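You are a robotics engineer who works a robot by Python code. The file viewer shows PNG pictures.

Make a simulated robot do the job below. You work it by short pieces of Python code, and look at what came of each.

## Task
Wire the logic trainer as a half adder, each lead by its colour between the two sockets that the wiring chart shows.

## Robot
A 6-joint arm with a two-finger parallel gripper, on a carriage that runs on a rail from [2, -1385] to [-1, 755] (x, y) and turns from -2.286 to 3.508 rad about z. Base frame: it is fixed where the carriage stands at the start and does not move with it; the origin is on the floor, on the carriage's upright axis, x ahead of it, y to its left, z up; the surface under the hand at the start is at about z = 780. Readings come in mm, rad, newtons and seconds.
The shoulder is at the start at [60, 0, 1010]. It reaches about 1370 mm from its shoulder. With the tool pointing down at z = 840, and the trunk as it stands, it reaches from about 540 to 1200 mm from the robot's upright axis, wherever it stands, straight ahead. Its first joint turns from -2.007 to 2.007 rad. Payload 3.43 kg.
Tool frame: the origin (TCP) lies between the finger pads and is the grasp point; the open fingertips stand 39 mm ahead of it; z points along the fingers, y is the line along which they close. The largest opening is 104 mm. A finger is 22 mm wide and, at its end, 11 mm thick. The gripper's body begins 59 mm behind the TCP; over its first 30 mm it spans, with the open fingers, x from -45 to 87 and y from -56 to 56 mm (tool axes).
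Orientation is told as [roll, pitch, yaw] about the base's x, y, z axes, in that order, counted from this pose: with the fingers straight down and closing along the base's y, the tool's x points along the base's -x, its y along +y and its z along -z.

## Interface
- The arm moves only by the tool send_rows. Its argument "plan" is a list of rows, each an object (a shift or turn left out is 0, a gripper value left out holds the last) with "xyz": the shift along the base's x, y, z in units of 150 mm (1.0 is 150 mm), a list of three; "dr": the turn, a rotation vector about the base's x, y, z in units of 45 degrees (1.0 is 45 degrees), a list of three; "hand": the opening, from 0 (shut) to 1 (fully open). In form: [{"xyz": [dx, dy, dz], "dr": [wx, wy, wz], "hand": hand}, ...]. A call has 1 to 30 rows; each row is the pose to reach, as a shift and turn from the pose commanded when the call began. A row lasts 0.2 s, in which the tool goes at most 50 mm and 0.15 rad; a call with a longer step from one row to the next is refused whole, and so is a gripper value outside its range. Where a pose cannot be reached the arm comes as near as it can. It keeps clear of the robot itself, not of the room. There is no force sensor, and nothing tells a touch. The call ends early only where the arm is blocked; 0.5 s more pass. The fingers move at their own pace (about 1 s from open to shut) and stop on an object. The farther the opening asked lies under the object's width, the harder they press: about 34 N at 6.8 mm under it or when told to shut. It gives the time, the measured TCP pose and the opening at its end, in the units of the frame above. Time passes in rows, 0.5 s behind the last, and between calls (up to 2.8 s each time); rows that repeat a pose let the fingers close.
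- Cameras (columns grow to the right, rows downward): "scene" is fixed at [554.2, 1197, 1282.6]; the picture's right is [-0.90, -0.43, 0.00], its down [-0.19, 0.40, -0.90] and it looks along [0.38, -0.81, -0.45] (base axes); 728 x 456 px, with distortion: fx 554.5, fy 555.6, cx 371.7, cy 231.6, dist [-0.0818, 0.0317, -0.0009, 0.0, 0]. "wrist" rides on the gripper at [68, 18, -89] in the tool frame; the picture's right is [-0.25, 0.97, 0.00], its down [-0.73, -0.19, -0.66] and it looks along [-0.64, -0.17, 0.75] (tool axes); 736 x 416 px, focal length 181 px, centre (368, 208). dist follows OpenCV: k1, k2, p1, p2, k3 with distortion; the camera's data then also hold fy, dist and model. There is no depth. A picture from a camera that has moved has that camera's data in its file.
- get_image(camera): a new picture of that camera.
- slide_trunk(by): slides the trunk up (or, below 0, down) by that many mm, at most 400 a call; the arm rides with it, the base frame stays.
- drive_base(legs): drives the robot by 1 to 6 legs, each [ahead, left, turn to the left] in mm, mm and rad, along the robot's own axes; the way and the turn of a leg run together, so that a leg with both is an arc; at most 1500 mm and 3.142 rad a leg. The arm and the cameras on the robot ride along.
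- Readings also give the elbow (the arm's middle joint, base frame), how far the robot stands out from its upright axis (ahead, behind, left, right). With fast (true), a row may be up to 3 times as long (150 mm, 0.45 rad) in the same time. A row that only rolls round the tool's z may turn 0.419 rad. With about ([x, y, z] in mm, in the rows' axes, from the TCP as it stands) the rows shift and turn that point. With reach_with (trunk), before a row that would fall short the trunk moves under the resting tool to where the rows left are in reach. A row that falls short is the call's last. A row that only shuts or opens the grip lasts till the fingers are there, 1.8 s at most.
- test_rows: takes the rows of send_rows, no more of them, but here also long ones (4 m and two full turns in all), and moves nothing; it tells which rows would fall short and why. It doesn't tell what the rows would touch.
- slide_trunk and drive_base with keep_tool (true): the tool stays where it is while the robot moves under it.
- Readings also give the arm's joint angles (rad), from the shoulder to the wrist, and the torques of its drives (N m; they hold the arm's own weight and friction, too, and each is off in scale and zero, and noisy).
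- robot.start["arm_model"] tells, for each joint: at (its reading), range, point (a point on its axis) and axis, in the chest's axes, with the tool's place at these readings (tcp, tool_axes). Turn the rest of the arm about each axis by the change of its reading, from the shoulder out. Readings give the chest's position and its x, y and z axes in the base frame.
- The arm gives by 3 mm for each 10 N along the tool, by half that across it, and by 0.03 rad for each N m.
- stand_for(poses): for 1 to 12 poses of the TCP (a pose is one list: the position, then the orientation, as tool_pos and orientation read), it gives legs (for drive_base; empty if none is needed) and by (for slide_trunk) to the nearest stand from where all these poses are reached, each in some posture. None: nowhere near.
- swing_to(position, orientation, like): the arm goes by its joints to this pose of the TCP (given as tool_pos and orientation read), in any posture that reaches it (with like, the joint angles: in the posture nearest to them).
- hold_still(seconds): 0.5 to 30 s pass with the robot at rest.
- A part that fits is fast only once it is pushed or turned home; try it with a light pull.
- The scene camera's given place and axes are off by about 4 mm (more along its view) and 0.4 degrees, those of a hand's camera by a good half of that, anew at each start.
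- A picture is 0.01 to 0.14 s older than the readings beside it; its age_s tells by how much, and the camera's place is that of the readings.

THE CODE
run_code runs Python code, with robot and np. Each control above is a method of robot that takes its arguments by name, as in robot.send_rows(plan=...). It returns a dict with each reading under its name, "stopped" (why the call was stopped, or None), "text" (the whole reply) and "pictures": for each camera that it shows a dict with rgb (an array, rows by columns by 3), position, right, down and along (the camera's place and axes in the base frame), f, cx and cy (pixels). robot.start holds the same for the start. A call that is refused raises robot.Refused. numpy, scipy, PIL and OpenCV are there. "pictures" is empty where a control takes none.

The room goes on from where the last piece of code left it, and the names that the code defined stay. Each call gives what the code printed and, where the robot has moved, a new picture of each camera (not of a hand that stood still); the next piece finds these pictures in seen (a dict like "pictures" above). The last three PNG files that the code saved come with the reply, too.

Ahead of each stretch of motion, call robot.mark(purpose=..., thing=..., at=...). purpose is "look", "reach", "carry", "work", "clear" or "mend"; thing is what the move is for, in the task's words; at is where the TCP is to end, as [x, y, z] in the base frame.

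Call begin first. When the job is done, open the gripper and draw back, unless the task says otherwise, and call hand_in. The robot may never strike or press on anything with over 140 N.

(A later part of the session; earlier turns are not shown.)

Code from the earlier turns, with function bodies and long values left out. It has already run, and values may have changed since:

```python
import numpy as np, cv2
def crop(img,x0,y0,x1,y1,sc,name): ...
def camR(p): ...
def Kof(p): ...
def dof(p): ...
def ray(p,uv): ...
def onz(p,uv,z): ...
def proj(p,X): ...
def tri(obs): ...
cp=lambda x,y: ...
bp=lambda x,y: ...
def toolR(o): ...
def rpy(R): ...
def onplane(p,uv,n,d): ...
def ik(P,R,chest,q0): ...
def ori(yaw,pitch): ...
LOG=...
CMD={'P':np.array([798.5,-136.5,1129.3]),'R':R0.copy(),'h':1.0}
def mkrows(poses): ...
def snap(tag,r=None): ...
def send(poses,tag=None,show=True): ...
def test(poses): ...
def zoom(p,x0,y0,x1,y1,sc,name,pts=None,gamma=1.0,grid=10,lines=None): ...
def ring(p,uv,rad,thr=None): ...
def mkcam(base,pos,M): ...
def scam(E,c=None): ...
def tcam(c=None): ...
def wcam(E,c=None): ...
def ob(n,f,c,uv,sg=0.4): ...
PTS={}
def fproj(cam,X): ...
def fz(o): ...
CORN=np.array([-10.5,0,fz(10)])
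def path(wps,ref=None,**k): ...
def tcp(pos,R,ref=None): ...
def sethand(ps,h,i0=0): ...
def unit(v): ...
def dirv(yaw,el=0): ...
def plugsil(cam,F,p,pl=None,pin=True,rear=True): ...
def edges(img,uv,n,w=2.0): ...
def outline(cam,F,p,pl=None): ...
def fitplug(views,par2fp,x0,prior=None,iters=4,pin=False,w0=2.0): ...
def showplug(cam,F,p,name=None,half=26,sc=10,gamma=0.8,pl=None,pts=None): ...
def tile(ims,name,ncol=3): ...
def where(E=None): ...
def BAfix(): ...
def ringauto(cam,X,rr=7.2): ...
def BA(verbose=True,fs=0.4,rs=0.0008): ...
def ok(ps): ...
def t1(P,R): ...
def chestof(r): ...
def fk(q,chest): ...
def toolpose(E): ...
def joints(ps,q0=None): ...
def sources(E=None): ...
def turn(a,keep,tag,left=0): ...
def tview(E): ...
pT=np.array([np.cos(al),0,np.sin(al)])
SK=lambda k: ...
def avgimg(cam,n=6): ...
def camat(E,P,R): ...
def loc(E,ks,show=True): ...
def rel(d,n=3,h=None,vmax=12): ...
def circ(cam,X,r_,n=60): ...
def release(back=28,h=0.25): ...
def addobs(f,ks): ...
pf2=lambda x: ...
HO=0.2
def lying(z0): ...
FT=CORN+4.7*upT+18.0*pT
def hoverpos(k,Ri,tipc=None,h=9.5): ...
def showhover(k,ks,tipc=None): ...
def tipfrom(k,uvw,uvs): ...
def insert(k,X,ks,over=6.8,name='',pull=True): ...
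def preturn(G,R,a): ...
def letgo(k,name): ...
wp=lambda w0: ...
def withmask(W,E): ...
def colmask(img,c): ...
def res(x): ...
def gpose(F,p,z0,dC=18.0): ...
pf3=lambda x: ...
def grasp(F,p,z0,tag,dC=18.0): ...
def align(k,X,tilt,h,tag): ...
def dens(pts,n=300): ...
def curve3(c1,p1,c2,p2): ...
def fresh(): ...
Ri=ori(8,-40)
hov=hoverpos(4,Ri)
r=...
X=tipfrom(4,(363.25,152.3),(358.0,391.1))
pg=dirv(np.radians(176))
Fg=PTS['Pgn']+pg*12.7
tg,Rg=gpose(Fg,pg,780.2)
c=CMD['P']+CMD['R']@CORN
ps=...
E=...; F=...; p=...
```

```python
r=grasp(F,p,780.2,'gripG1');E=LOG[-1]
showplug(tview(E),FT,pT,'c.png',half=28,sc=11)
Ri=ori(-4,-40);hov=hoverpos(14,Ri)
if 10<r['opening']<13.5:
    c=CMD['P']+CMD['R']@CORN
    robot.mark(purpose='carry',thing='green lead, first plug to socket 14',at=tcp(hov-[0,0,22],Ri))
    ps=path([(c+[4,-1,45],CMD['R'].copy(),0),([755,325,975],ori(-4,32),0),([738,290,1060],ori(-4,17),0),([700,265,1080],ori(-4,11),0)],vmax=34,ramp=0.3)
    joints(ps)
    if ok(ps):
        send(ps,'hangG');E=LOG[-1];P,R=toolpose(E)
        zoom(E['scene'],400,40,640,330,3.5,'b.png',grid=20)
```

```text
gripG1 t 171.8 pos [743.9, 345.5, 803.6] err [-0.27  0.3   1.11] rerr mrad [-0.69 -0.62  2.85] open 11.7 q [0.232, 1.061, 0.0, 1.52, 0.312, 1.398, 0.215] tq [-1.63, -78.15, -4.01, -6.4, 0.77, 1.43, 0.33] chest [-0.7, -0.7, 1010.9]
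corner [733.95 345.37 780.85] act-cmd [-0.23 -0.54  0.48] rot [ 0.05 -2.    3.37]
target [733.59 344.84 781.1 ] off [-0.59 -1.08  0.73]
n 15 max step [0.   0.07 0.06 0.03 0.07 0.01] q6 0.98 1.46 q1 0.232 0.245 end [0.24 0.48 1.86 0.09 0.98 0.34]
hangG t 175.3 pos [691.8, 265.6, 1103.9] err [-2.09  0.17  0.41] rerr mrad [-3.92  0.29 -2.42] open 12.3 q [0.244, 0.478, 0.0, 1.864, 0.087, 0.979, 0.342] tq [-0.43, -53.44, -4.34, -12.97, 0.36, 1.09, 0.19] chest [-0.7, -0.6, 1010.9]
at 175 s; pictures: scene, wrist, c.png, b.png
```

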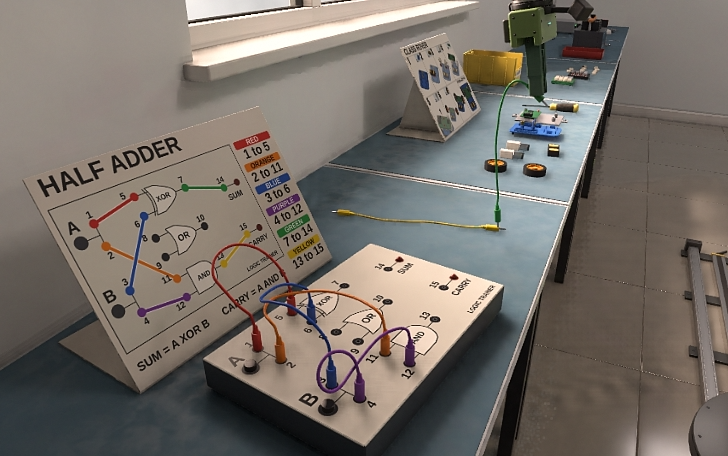

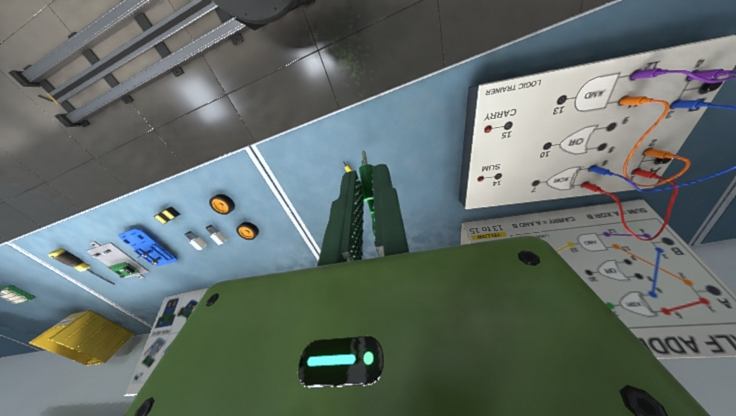

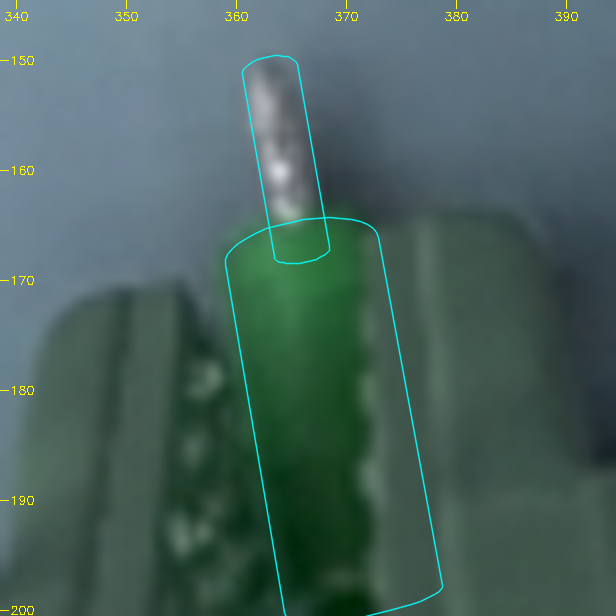

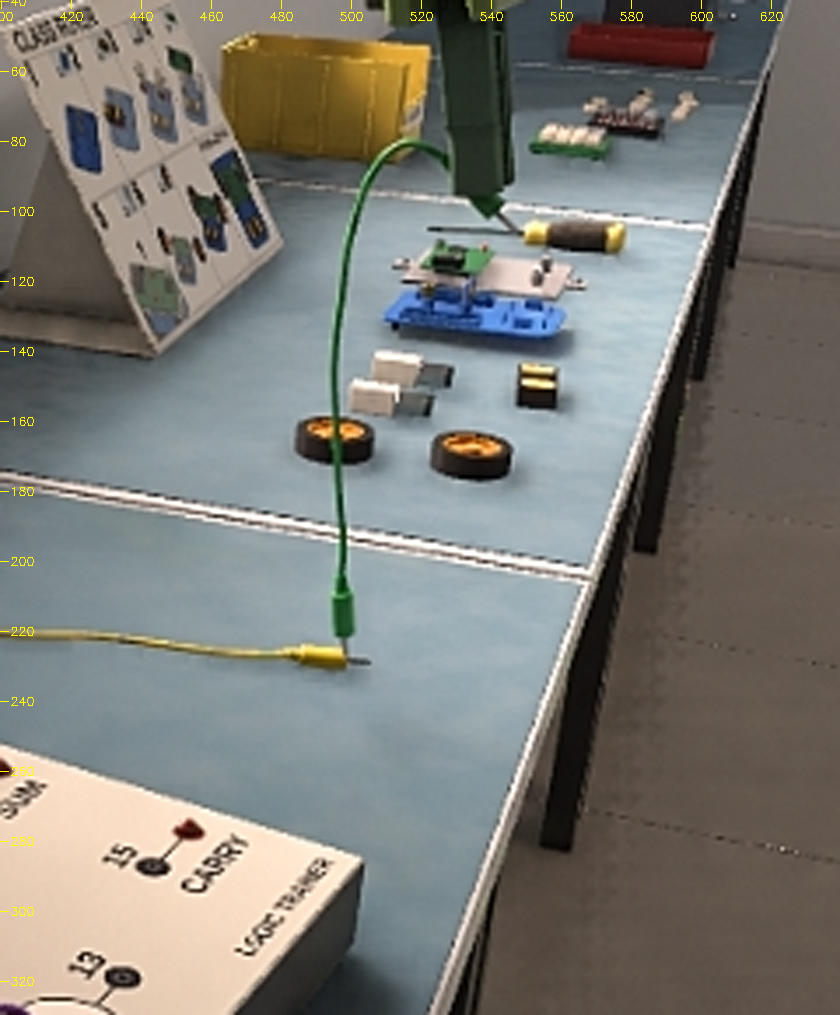

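```python
E=LOG[-1];P,R=toolpose(E);n=R[:,1];print('tip',onplane(scam(E),(498.3,226),n,n@P))
ps=path([([712,282,1035],ori(-4,8),0),([775,370,985],ori(-4,-8),0),([838,462,920],ori(-4,-30),0),(hov+[-4,-4,16],ori(-4,-39),0),(hov,Ri,0)],vmax=30)
joints(ps)
if ok(ps):
    r=send(ps,'hovS14');where();showhover(14,[7,8,10,14,15])
```

```text
tip [730.18 262.   831.58]
n 17 max step [0.03 0.04 0.01 0.37 0.07 0.38] q6 0.34 0.98 q1 -0.055 0.244 end [-0.05  0.85  1.81 -1.78  0.43  2.36]
hovS14 t 182.1 pos [837.1, 492.0, 880.5] err [-1.01  0.79 -0.03] rerr mrad [-2.71  5.33 -1.75] open 12.3 q [-0.056, 0.846, 0.0, 1.813, -1.761, 0.433, 2.349] tq [-0.51, -71.52, -3.78, -8.3, 0.29, 1.2, 0.46] chest [-0.7, -0.6, 1010.9]
corner [858.93 489.7  871.26] act-cmd [-1.24  0.03  0.76] rot [-2.85  3.9  -0.32]
  S 7 [451.22 139.03] [0.15 0.26] 0.08 7.35 True
  S 8 [676.19  42.27] [ 3.59 -0.49] 0.17 7.61 True
  S 10 [505.55  55.61] [ 1.66 -0.41] 0.13 7.62 True
  S 14 [361.75 141.53] [0.02 0.1 ] 0.06 7.5 True
  loc corr [-0.82 -0.16 -0.22] [ 0.9  -0.1  -0.73] cost 3.9
nominal tip rel [-0.46 -0.2   9.55] px w [363.2  152.42] px s [387.99 263.34] axis [-0. -0. -1.]
at 182 s; pictures: scene, wrist, a.png, b.png
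```

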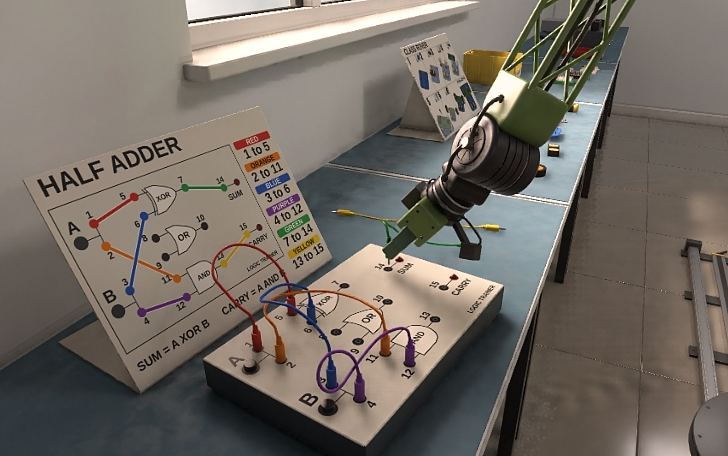

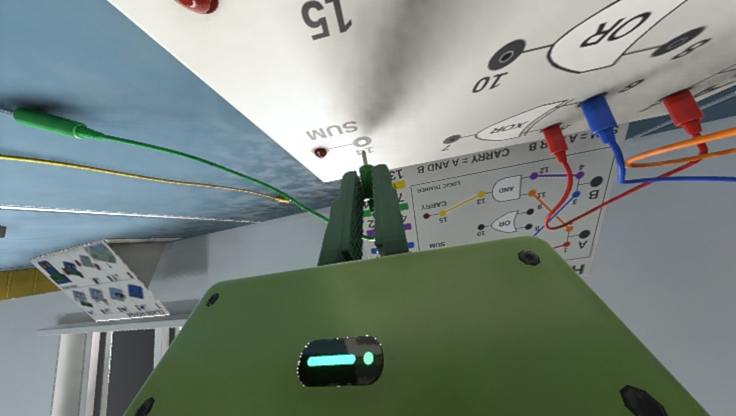

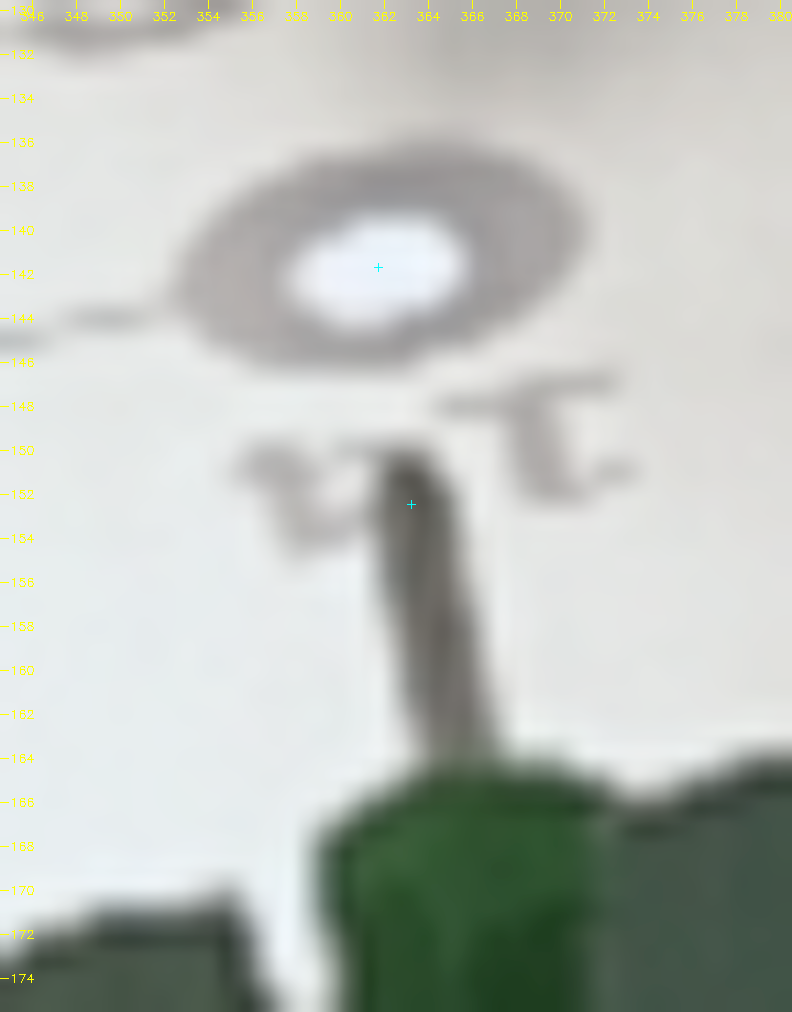

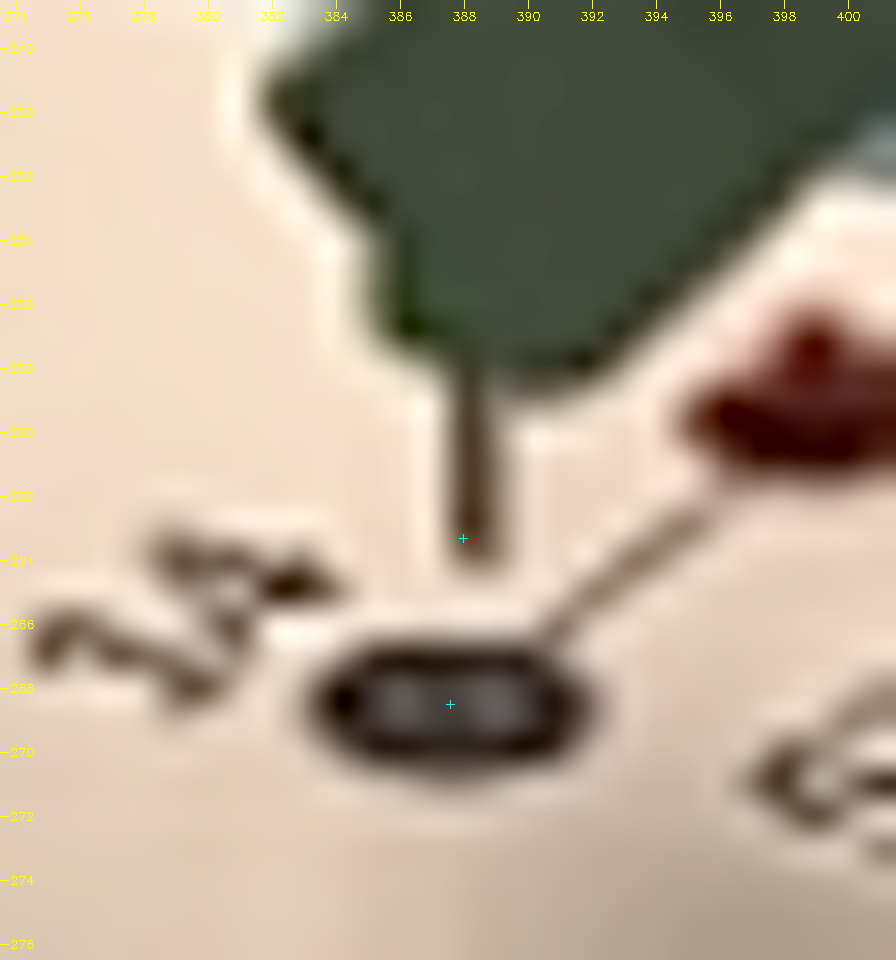

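```python
X=tipfrom(14,(363.1,151.7),(388.3,263.3))
insert(14,X,[7,8,10,15],name='green')
E=LOG[-1];zoom(E['scene'],400,205,540,290,8,'b.png',grid=10);zoom(E['wrist'],0,100,340,260,4,'c.png',grid=20)
```

```text
tip rel [-1.02 -0.16  9.63] [array([-0.05,  0.5 ]), array([0.04, 0.23])] tool [13.03 -0.16 42.38]
in14 t 183.8 pos [838.0, 492.0, 858.4] err [-1.13  0.63  6.9 ] rerr mrad [ -2.28 -10.74  -1.48] open 12.3 q [-0.056, 0.878, 0.0, 1.817, -1.852, 0.452, 2.449] tq [-1.74, -54.98, -4.98, 0.8, 1.05, -1.03, 0.31] chest [-1.0, -0.3, 1010.7]
corner [860.39 489.83 848.19] act-cmd [-0.8   0.    6.71] rot [ -1.79 -11.54  -1.45]
tip centre rel [  0.52  -0.29 -12.72]
pull14 t 184.6 pos [838.5, 492.0, 858.8] err [-0.63  0.63 -1.3 ] rerr mrad [-0.54  3.18 -1.83] open 12.3 q [-0.054, 0.874, 0.0, 1.813, -1.82, 0.438, 2.414] tq [-0.85, -76.48, -4.54, -7.88, -0.18, 1.88, 0.43] chest [0.2, 0.3, 1010.7]
corner [861.05 489.66 849.06] act-cmd [-0.14 -0.17 -1.02] rot [-2.12  2.93 -1.12]
tip centre rel [  0.69   0.04 -12.72]
at 185 s; pictures: scene, wrist, a.png, b.png, c.png
```

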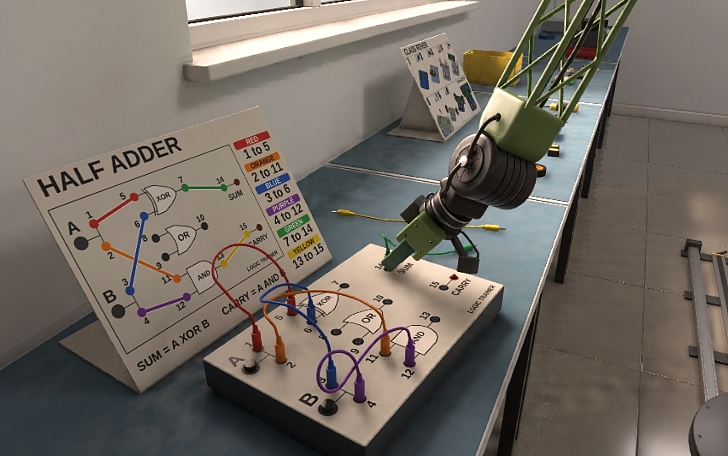

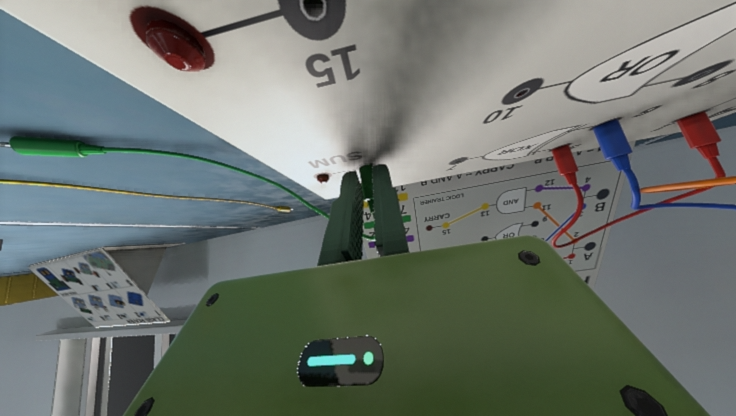

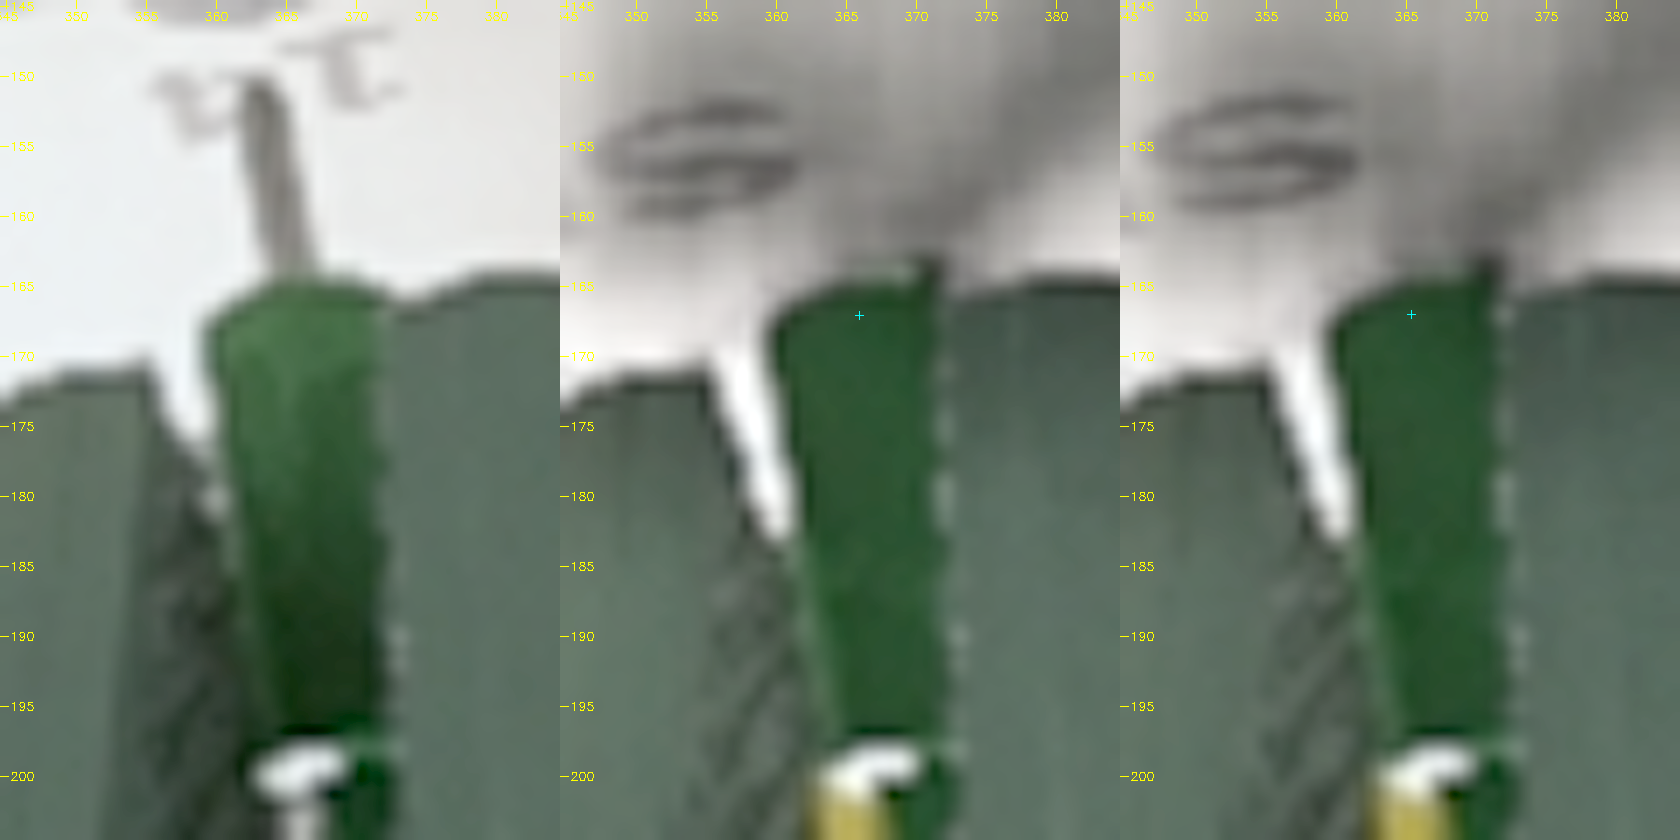

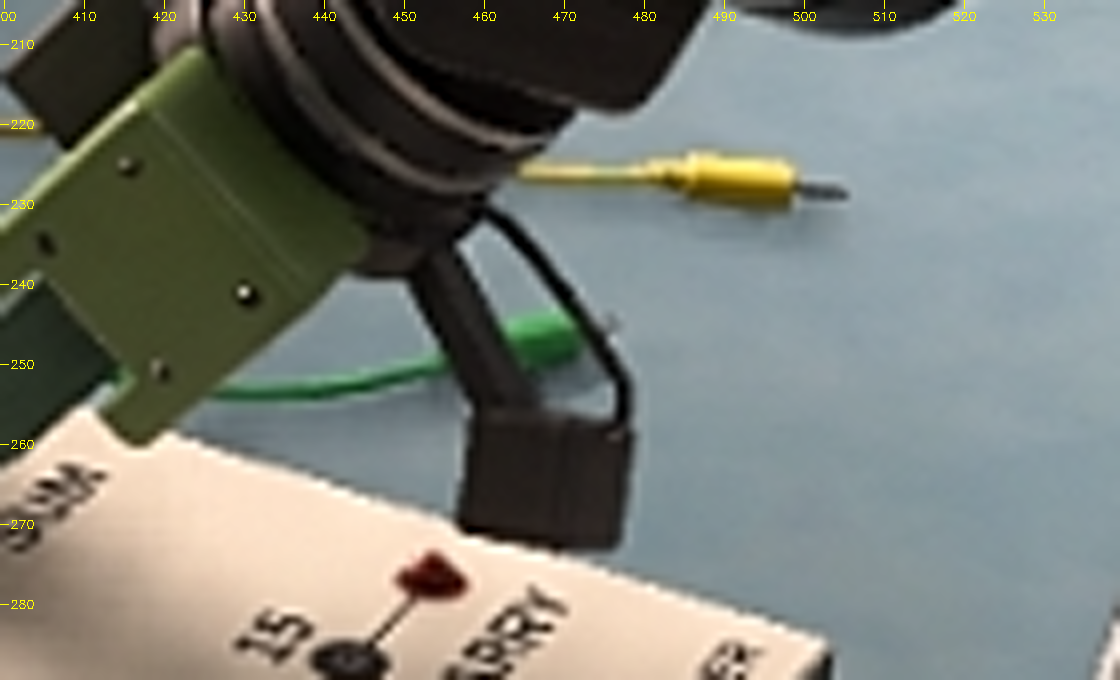

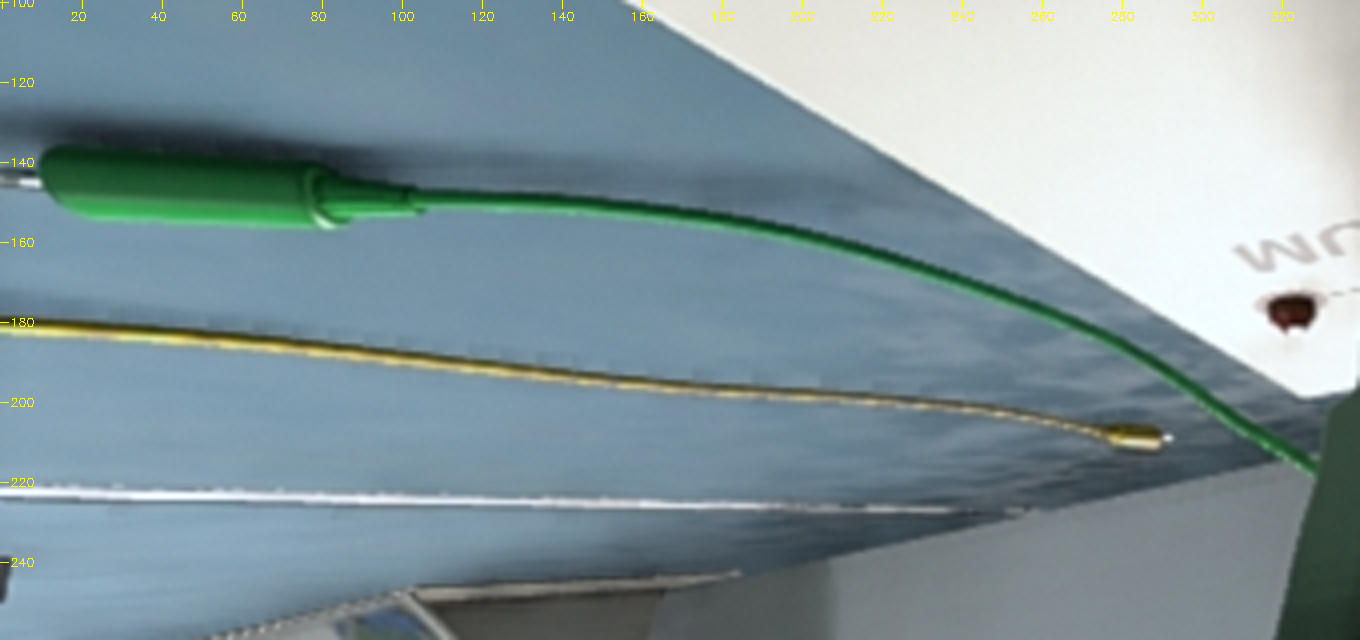

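```python
E=fresh();W=camat(E,*E['pose']);Sc=scam(E)
a=onz(W,(16,145),785.7);b=onz(W,(80,149),785.9);print(a,b,np.linalg.norm(a-b),onz(Sc,(471.5,246),785.7))
y0=np.arctan2(*(a-b)[[1,0]]);pf=lying(780.2)
x,er=fitplug([W],pf,[a[0],a[1],y0,-0.01],prior=lambda y:[(y[3]+0.01)/0.02],w0=3);F,p,_=pf(x);print(F,np.degrees(x[2:]),er)
tg,Rg=gpose(F,p,780.2);yw=np.degrees(x[2])%360-180
c=CMD['P']+CMD['R']@CORN
ps=sethand(path([(c-CMD['R'][:,2]*38,CMD['R'].copy(),HO),([800,440,915],ori(2,-18),HO),([782,335,880],ori(yw*0.65,25),HO),(tg+[1,1,26],Rg,HO)],vmax=38),HO);joints(ps)
if ok(ps) and np.linalg.norm(F-a)<8:
    letgo(14,'green')
    robot.mark(purpose='reach',thing='green lead, second plug',at=tcp(tg,Rg))
    send(ps,'hovG2');where();E=LOG[-1]
    W=withmask(wcam(E),E);Sc=scam(E)
    tile([showplug(W,F,p,half=35,sc=10),showplug(Sc,F,p,half=25,sc=14)],'b.png')
```

```text
[774.77 276.21 785.7 ] [792.49 295.06 785.9 ] 25.877201782931085 [774.14 274.63 785.7 ]
[775.43 277.92 785.7 ] [-131.53   -0.  ] 0.13281750402490394
n 21 max step [0.04 0.05 0.04 0.48 0.12 0.53] q6 0.29 1.48 q1 -0.071 0.163 end [ 0.14  1.06  1.44 -0.32  1.48 -0.25]
hovG2 t 190.2 pos [795.5, 300.5, 829.5] err [0.49 0.61 0.28] rerr mrad [0.17 0.7  0.26] open 20.3 q [0.14, 1.059, 0.0, 1.438, -0.318, 1.478, -0.248] tq [-2.01, -79.28, -5.57, -9.11, 0.06, 1.39, 0.26] chest [-0.1, 0.1, 1011.0]
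corner [787.92 292.38 807.93] act-cmd [-0.45 -0.01  0.83] rot [0.65 0.01 2.24]
at 190 s; pictures: scene, wrist, b.png
```

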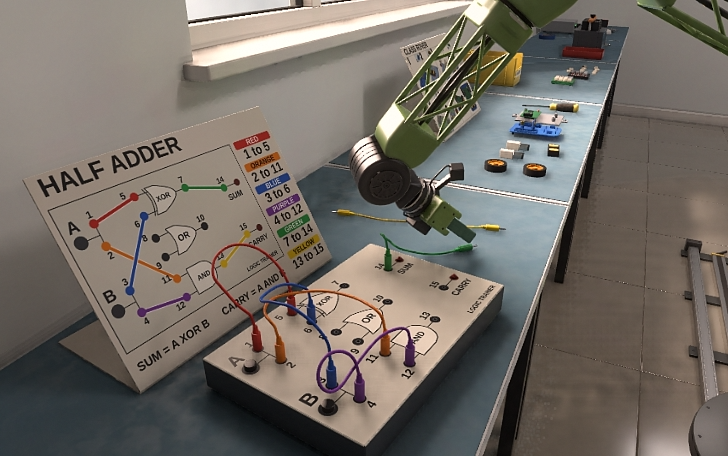

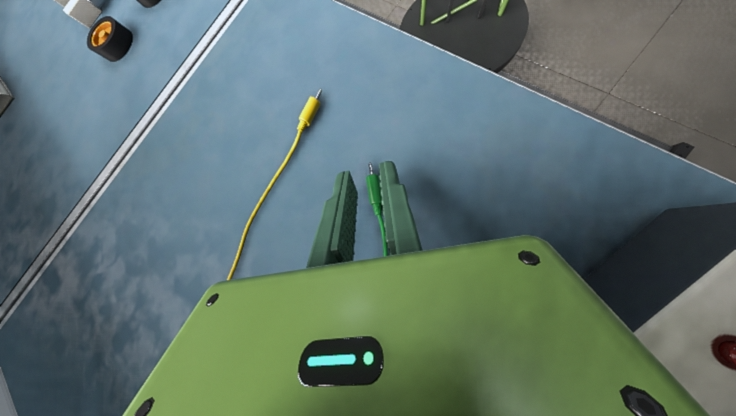

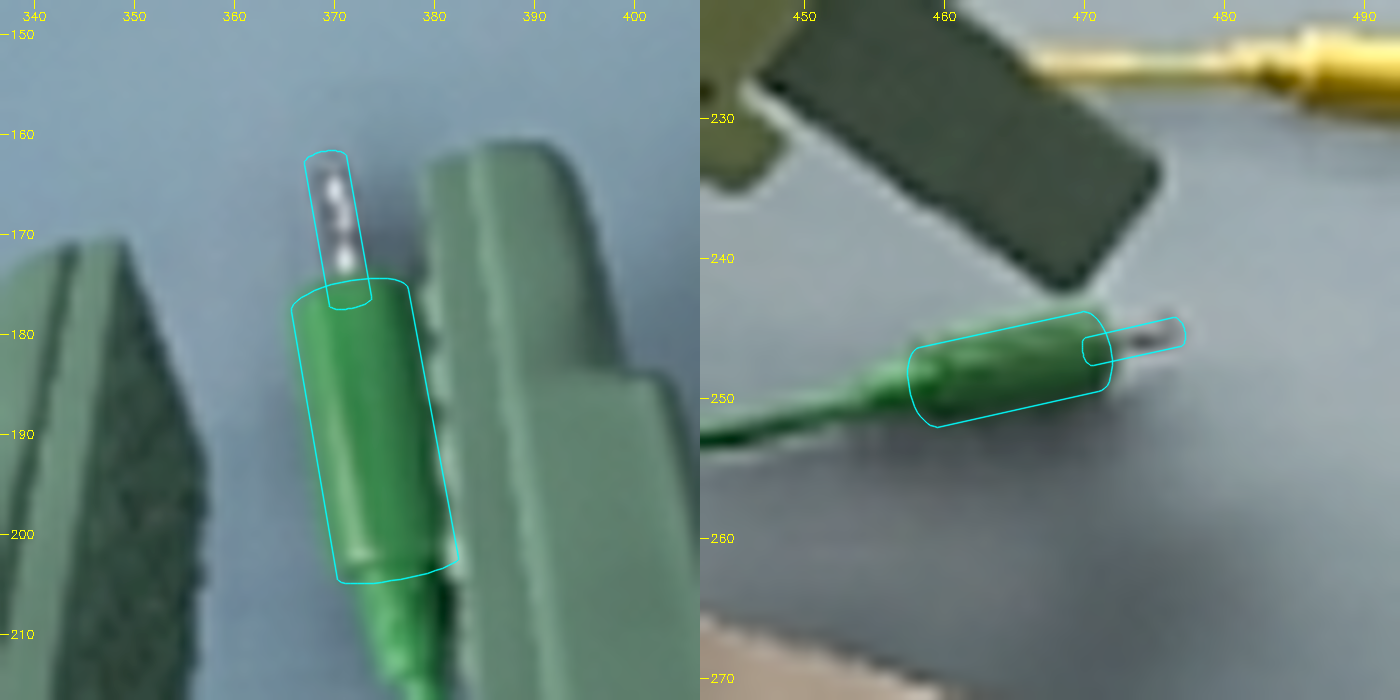

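```python
r=grasp(F,p,780.2,'gripG2');E=LOG[-1]
showplug(tview(E),FT,pT,'c.png',half=28,sc=11)
Ri=ori(2,-40);hov=hoverpos(7,Ri)
if 10<r['opening']<13.5:
    c=CMD['P']+CMD['R']@CORN
    robot.mark(purpose='carry',thing='green lead, second plug to socket 7',at=tcp(hov-[0,0,22],Ri))
    ps=path([(c+[5,10,45],ori(47,46),0),([822,405,945],ori(28,18),0),([858,510,995],ori(10,-12),0),([893,562,930],ori(2,-34),0),(hov+[-1,0,16],ori(2,-40),0),(hov,Ri,0)],vmax=36)
    joints(ps)
    if ok(ps):
        r=send(ps,'hovS7');where();showhover(7,[7,8,9,10])
```

```text
gripG2 t 192.5 pos [794.0, 300.0, 802.2] err [-0.46  1.1  -0.19] rerr mrad [-1.    0.89  2.02] open 11.9 q [0.141, 1.089, 0.0, 1.435, -0.319, 1.454, -0.239] tq [-1.41, -79.9, -4.01, -8.03, 0.26, 1.35, 0.39] chest [-0.0, 0.1, 1011.0]
corner [787.21 291.28 780.52] act-cmd [-0.6  -0.12  0.26] rot [-0.81  1.33  1.55]
target [787.36 291.39 781.1 ] off [-0.45 -0.01  0.83]
n 21 max step [0.03 0.04 0.03 0.39 0.12 0.42] q6 0.37 1.45 q1 -0.083 0.143 end [-0.08  0.91  1.64 -1.58  0.38  2.08]
hovS7 t 197.3 pos [877.5, 565.0, 880.4] err [-0.54  0.78 -0.13] rerr mrad [-2.3   0.05 -2.83] open 11.7 q [-0.084, 0.906, 0.0, 1.641, -1.578, 0.386, 2.079] tq [-1.08, -75.38, -3.01, -9.79, 0.08, 0.86, 0.02] chest [-0.0, 0.2, 1011.0]
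corner [899.61 564.97 869.93] act-cmd [-0.54 -0.03 -0.58] rot [-2.91 -0.81 -2.49]
  S 7 [361.7  142.23] [ 0.03 -0.21] 0.09 7.56 True
  S 8 [561.75  44.04] [ 2.41 -1.12] 0.14 7.62 True
  S 10 [352.59  32.6 ] [ 0.28 -1.34] 0.04 7.64 True
  loc corr [-0.19 -0.34 -0.22] [ 0.73 -0.23 -0.37] cost 1.8
nominal tip rel [ 0.23 -0.35  8.55] px w [363.2  152.42] px s [343.82 280.43] axis [ 0. -0. -1.]
at 197 s; pictures: scene, wrist, c.png, a.png, b.png
```

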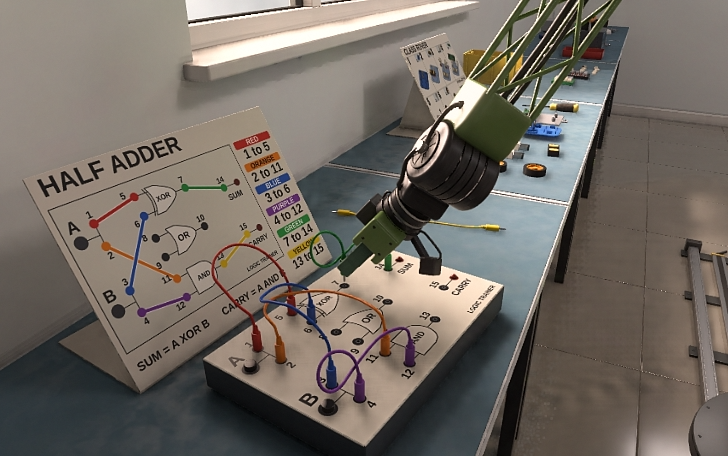

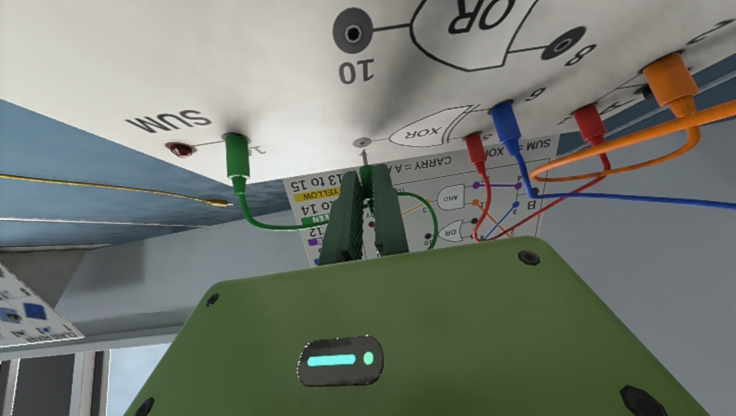

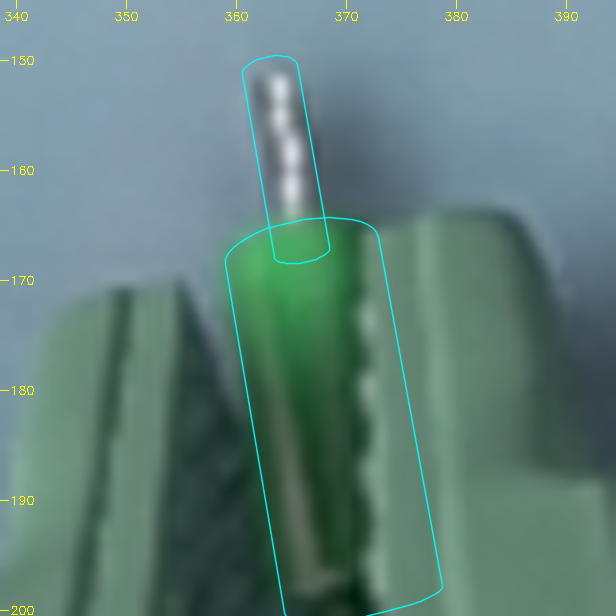

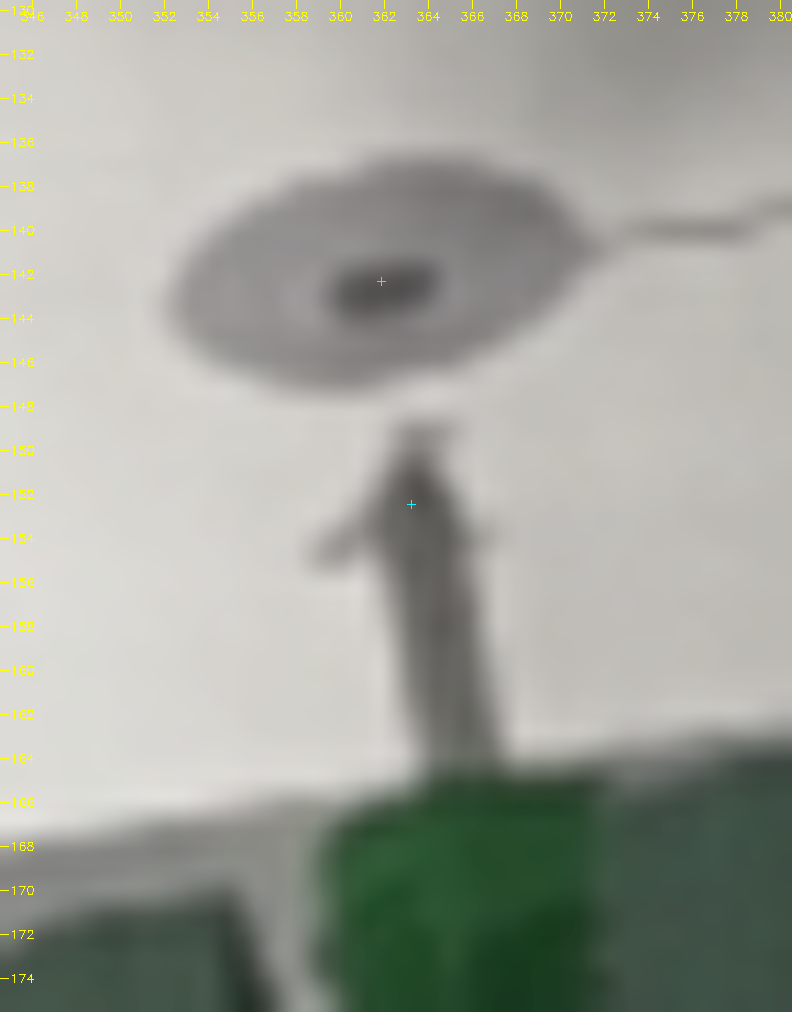

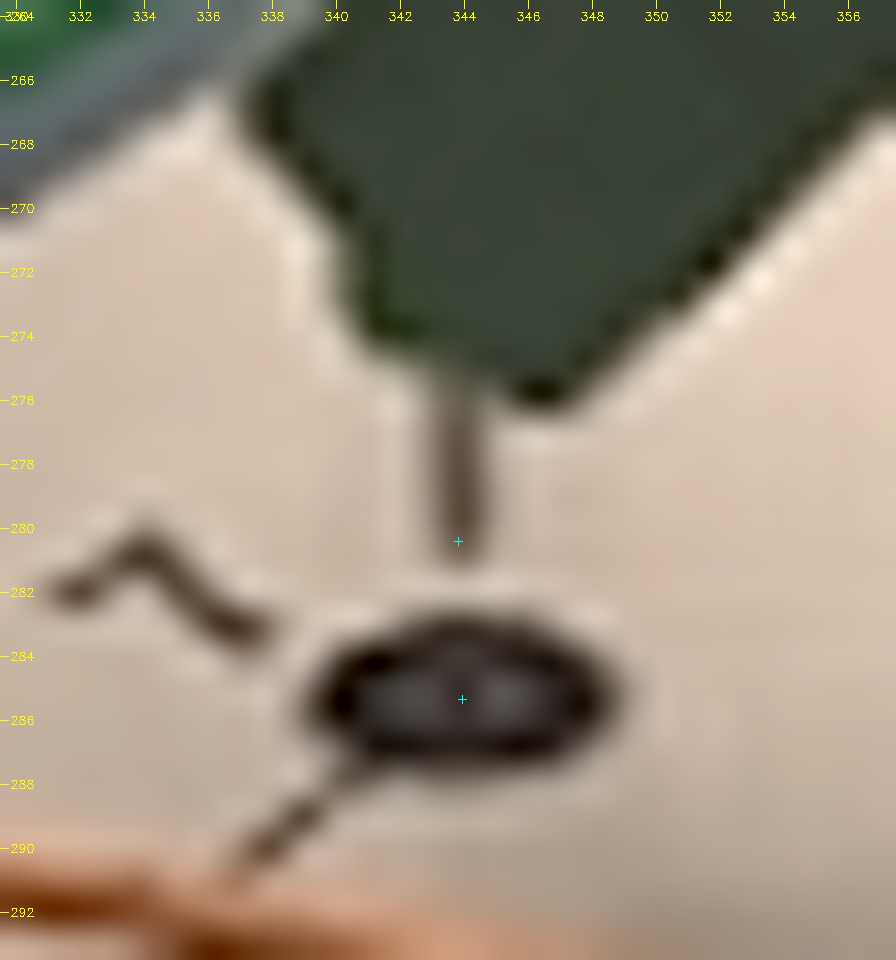

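```python
X=tipfrom(7,(363.35,152.1),(343.9,280.2))
insert(7,X,[8,9,10],name='green')
E=LOG[-1];zoom(E['scene'],280,200,440,320,7,'b.png',grid=20);zoom(E['wrist'],160,120,600,270,3.5,'c.png',grid=20)
```

```text
tip rel [ 0.01 -0.25  8.69] [array([-0.05,  0.32]), array([0.03, 0.16])] tool [12.73 -0.04 42.56]
in7 t 198.9 pos [877.6, 565.6, 858.8] err [-0.44  1.13  6.35] rerr mrad [-0.53 -6.89 -2.55] open 12.4 q [-0.086, 0.932, 0.0, 1.642, -1.667, 0.393, 2.173] tq [-4.18, -63.1, -3.71, -4.97, 0.66, -0.32, 0.4] chest [-0.9, -1.2, 1009.0]
corner [899.48 564.83 848.12] act-cmd [-0.66 -0.41  5.69] rot [ -1.46 -10.21  -2.72]
tip centre rel [  0.53  -0.26 -12.79]
pull7 t 199.8 pos [878.0, 565.7, 859.1] err [-0.04  1.23 -1.95] rerr mrad [-2.48  5.05 -1.83] open 12.4 q [-0.084, 0.93, 0.0, 1.639, -1.628, 0.384, 2.133] tq [-0.31, -80.02, -4.36, -10.64, -1.08, 1.46, 0.84] chest [1.5, 0.1, 1008.9]
corner [900.5  566.11 847.78] act-cmd [ 0.36  0.87 -3.25] rot [-3.3   2.43 -1.98]
tip centre rel [  0.36  -0.28 -12.88]
at 200 s; pictures: scene, wrist, a.png, b.png, c.png
```

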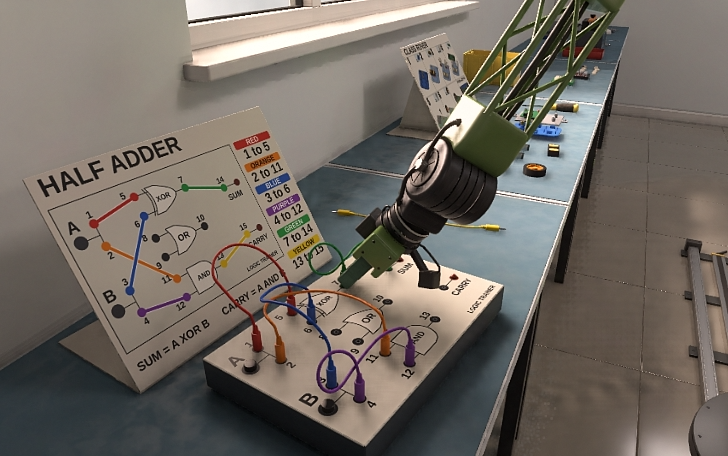

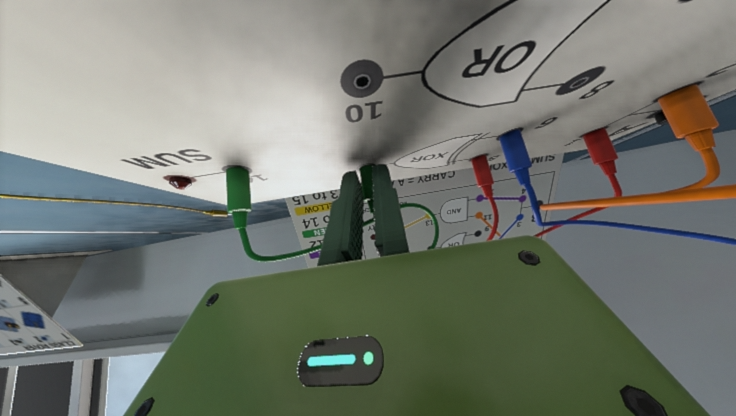

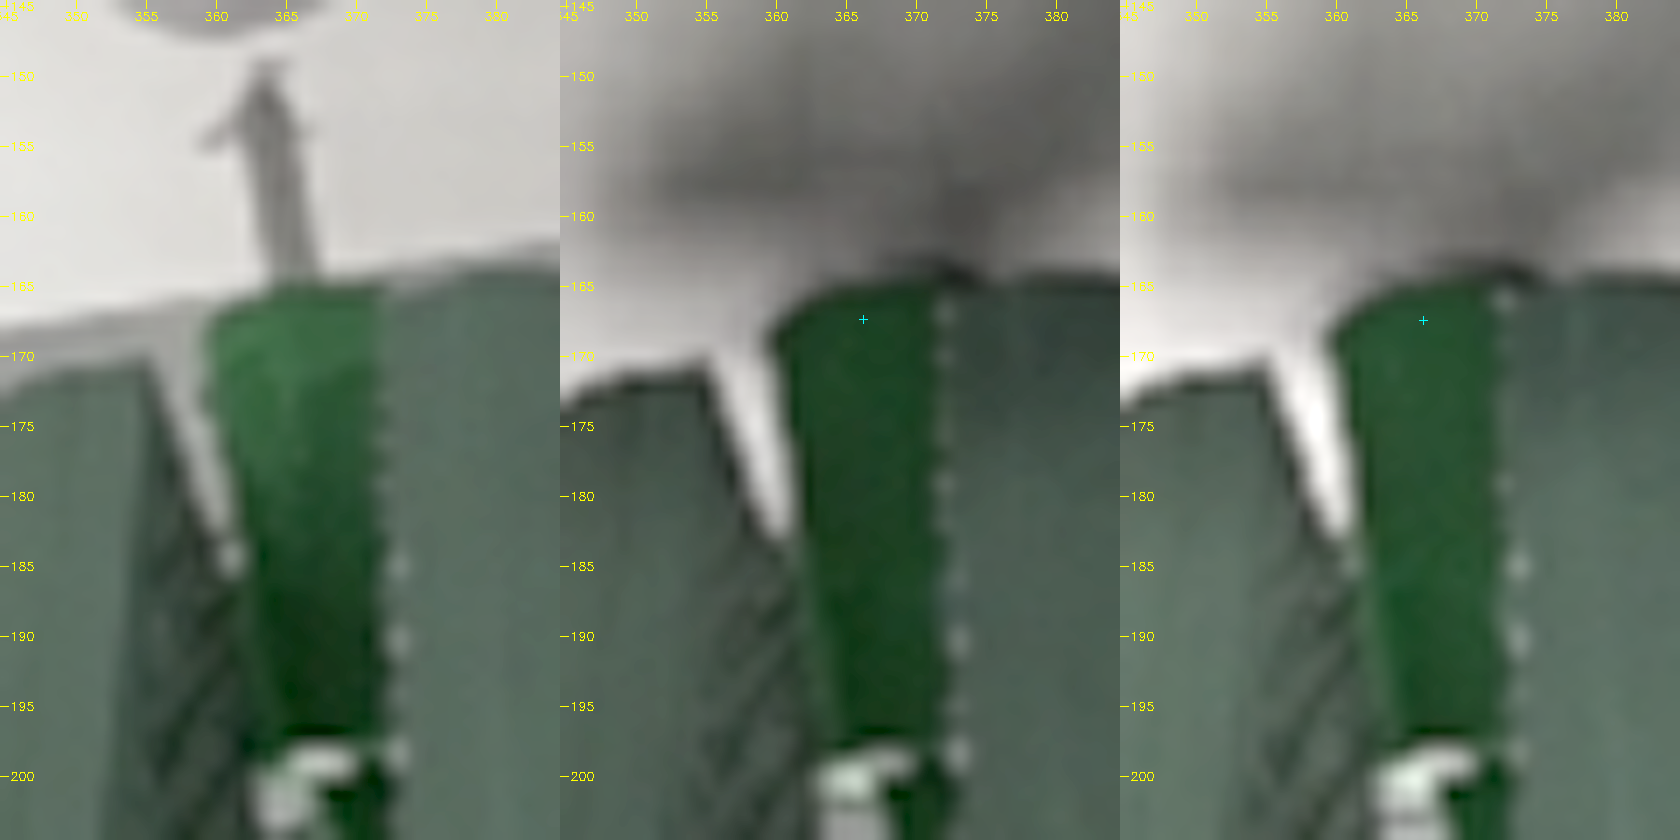

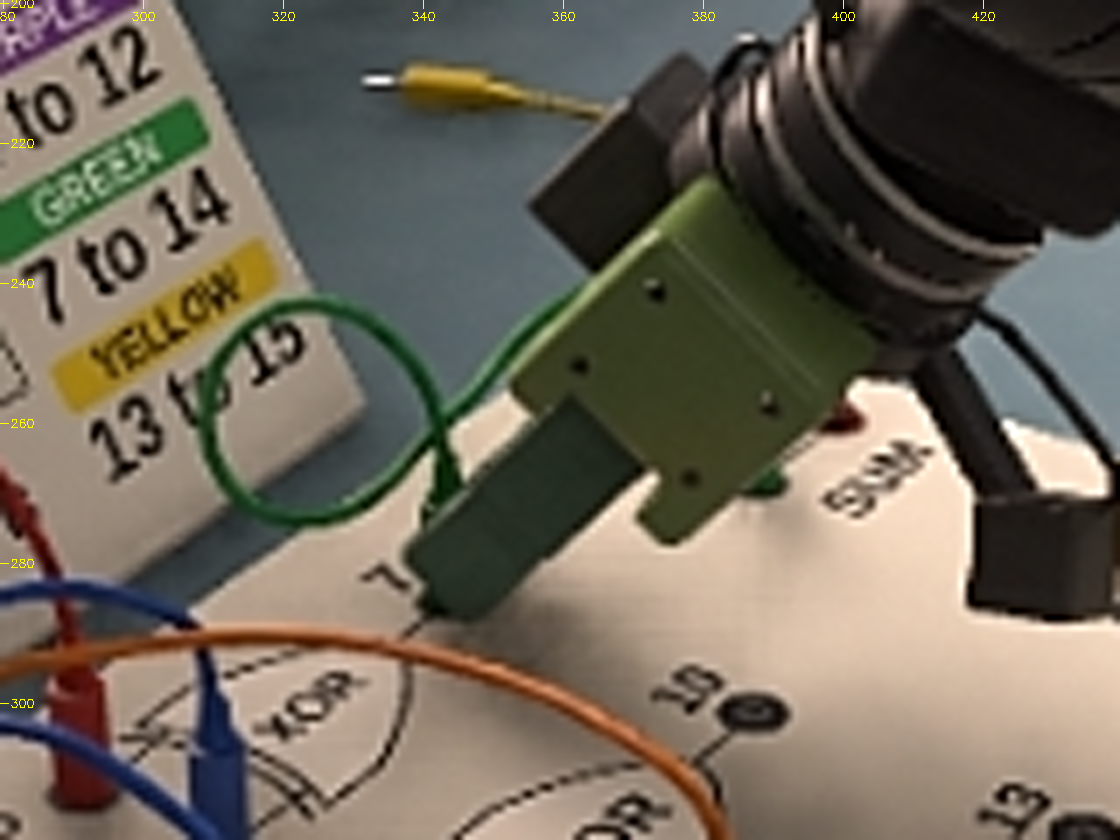

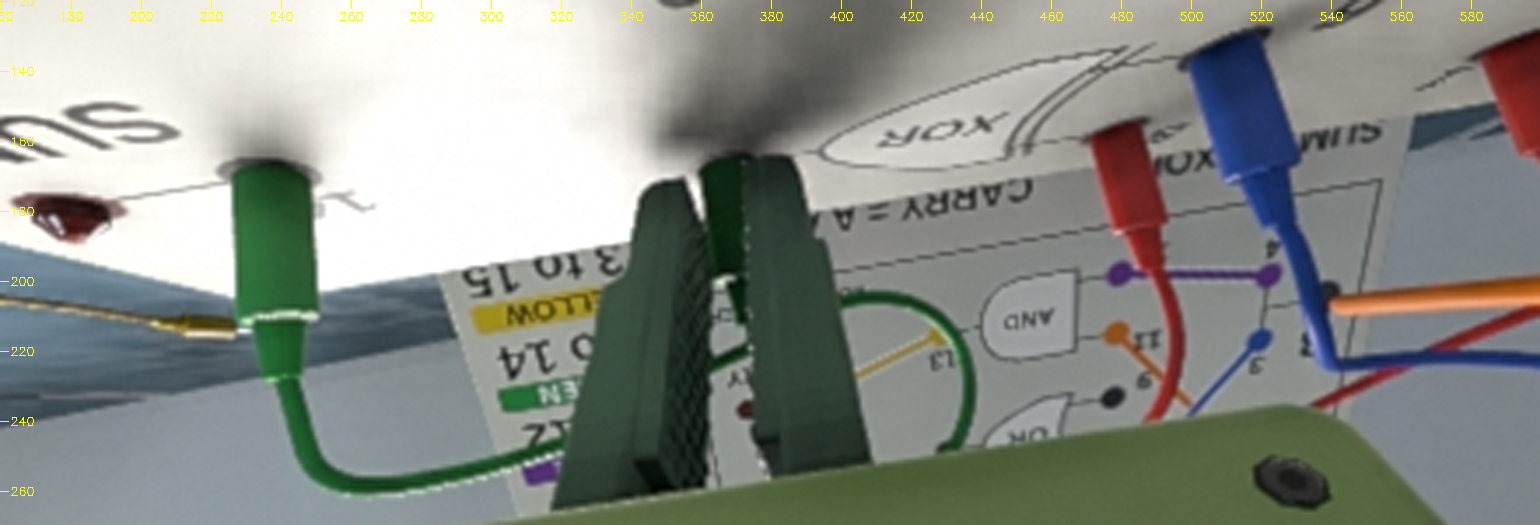

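```python
Eg=[e for e in LOG if e['tag']=='hovG2'][0];W=wcam(Eg)
a=onz(W,(313.5,99),785.7);b=onz(W,(304.5,120),785.7);y0=np.arctan2(*(a-b)[[1,0]]);pf=lying(780.2)
x,er=fitplug([W],pf,[a[0],a[1],y0,0],prior=lambda y:[y[3]/0.002],w0=3);F,p,_=pf(x);print(F,np.degrees(x[2:]),er)
showplug(W,F,p,'a.png',half=30,sc=10)
tg,Rg=gpose(F,p,780.2);yw=np.degrees(x[2])%360-180
c=CMD['P']+CMD['R']@CORN
ps=sethand(path([(c-CMD['R'][:,2]*40,CMD['R'].copy(),HO),([815,520,930],ori(3,-25),HO),([785,380,920],ori(8,8),HO),([768,240,865],ori(yw,40),HO),(tg+[1,1,26],Rg,HO)],vmax=42),HO);joints(ps)
print(ok(ps),robot.test_rows(plan=mkrows([(tg+[0,d,0]-Rg@CORN,Rg,HO) for d in(0,-3,-6,-10,-15,-20)]))['text'])
```

```text
[745.54 175.8  785.7 ] [-169.53   -0.  ] 0.24448386177006537
n 19 max step [0.05 0.05 0.03 0.44 0.13 0.46] q6 0.34 1.45 q1 -0.104 0.37 end [0.37 1.02 1.55 0.01 1.45 0.01]
True would fall short: row 2, 3, 4, 5, 6 (row 2: the arm would meet the robot's body; short by 3.0 mm and 0.0 rad; no clear posture reaches the last pose from here; it does with the tool turned by [-0.157, -0.035, 0.209] rad about the base axes; with reach_with the robot looks for a place from which the rows are in reach)
at 200 s; pictures: scene, wrist, a.png
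```

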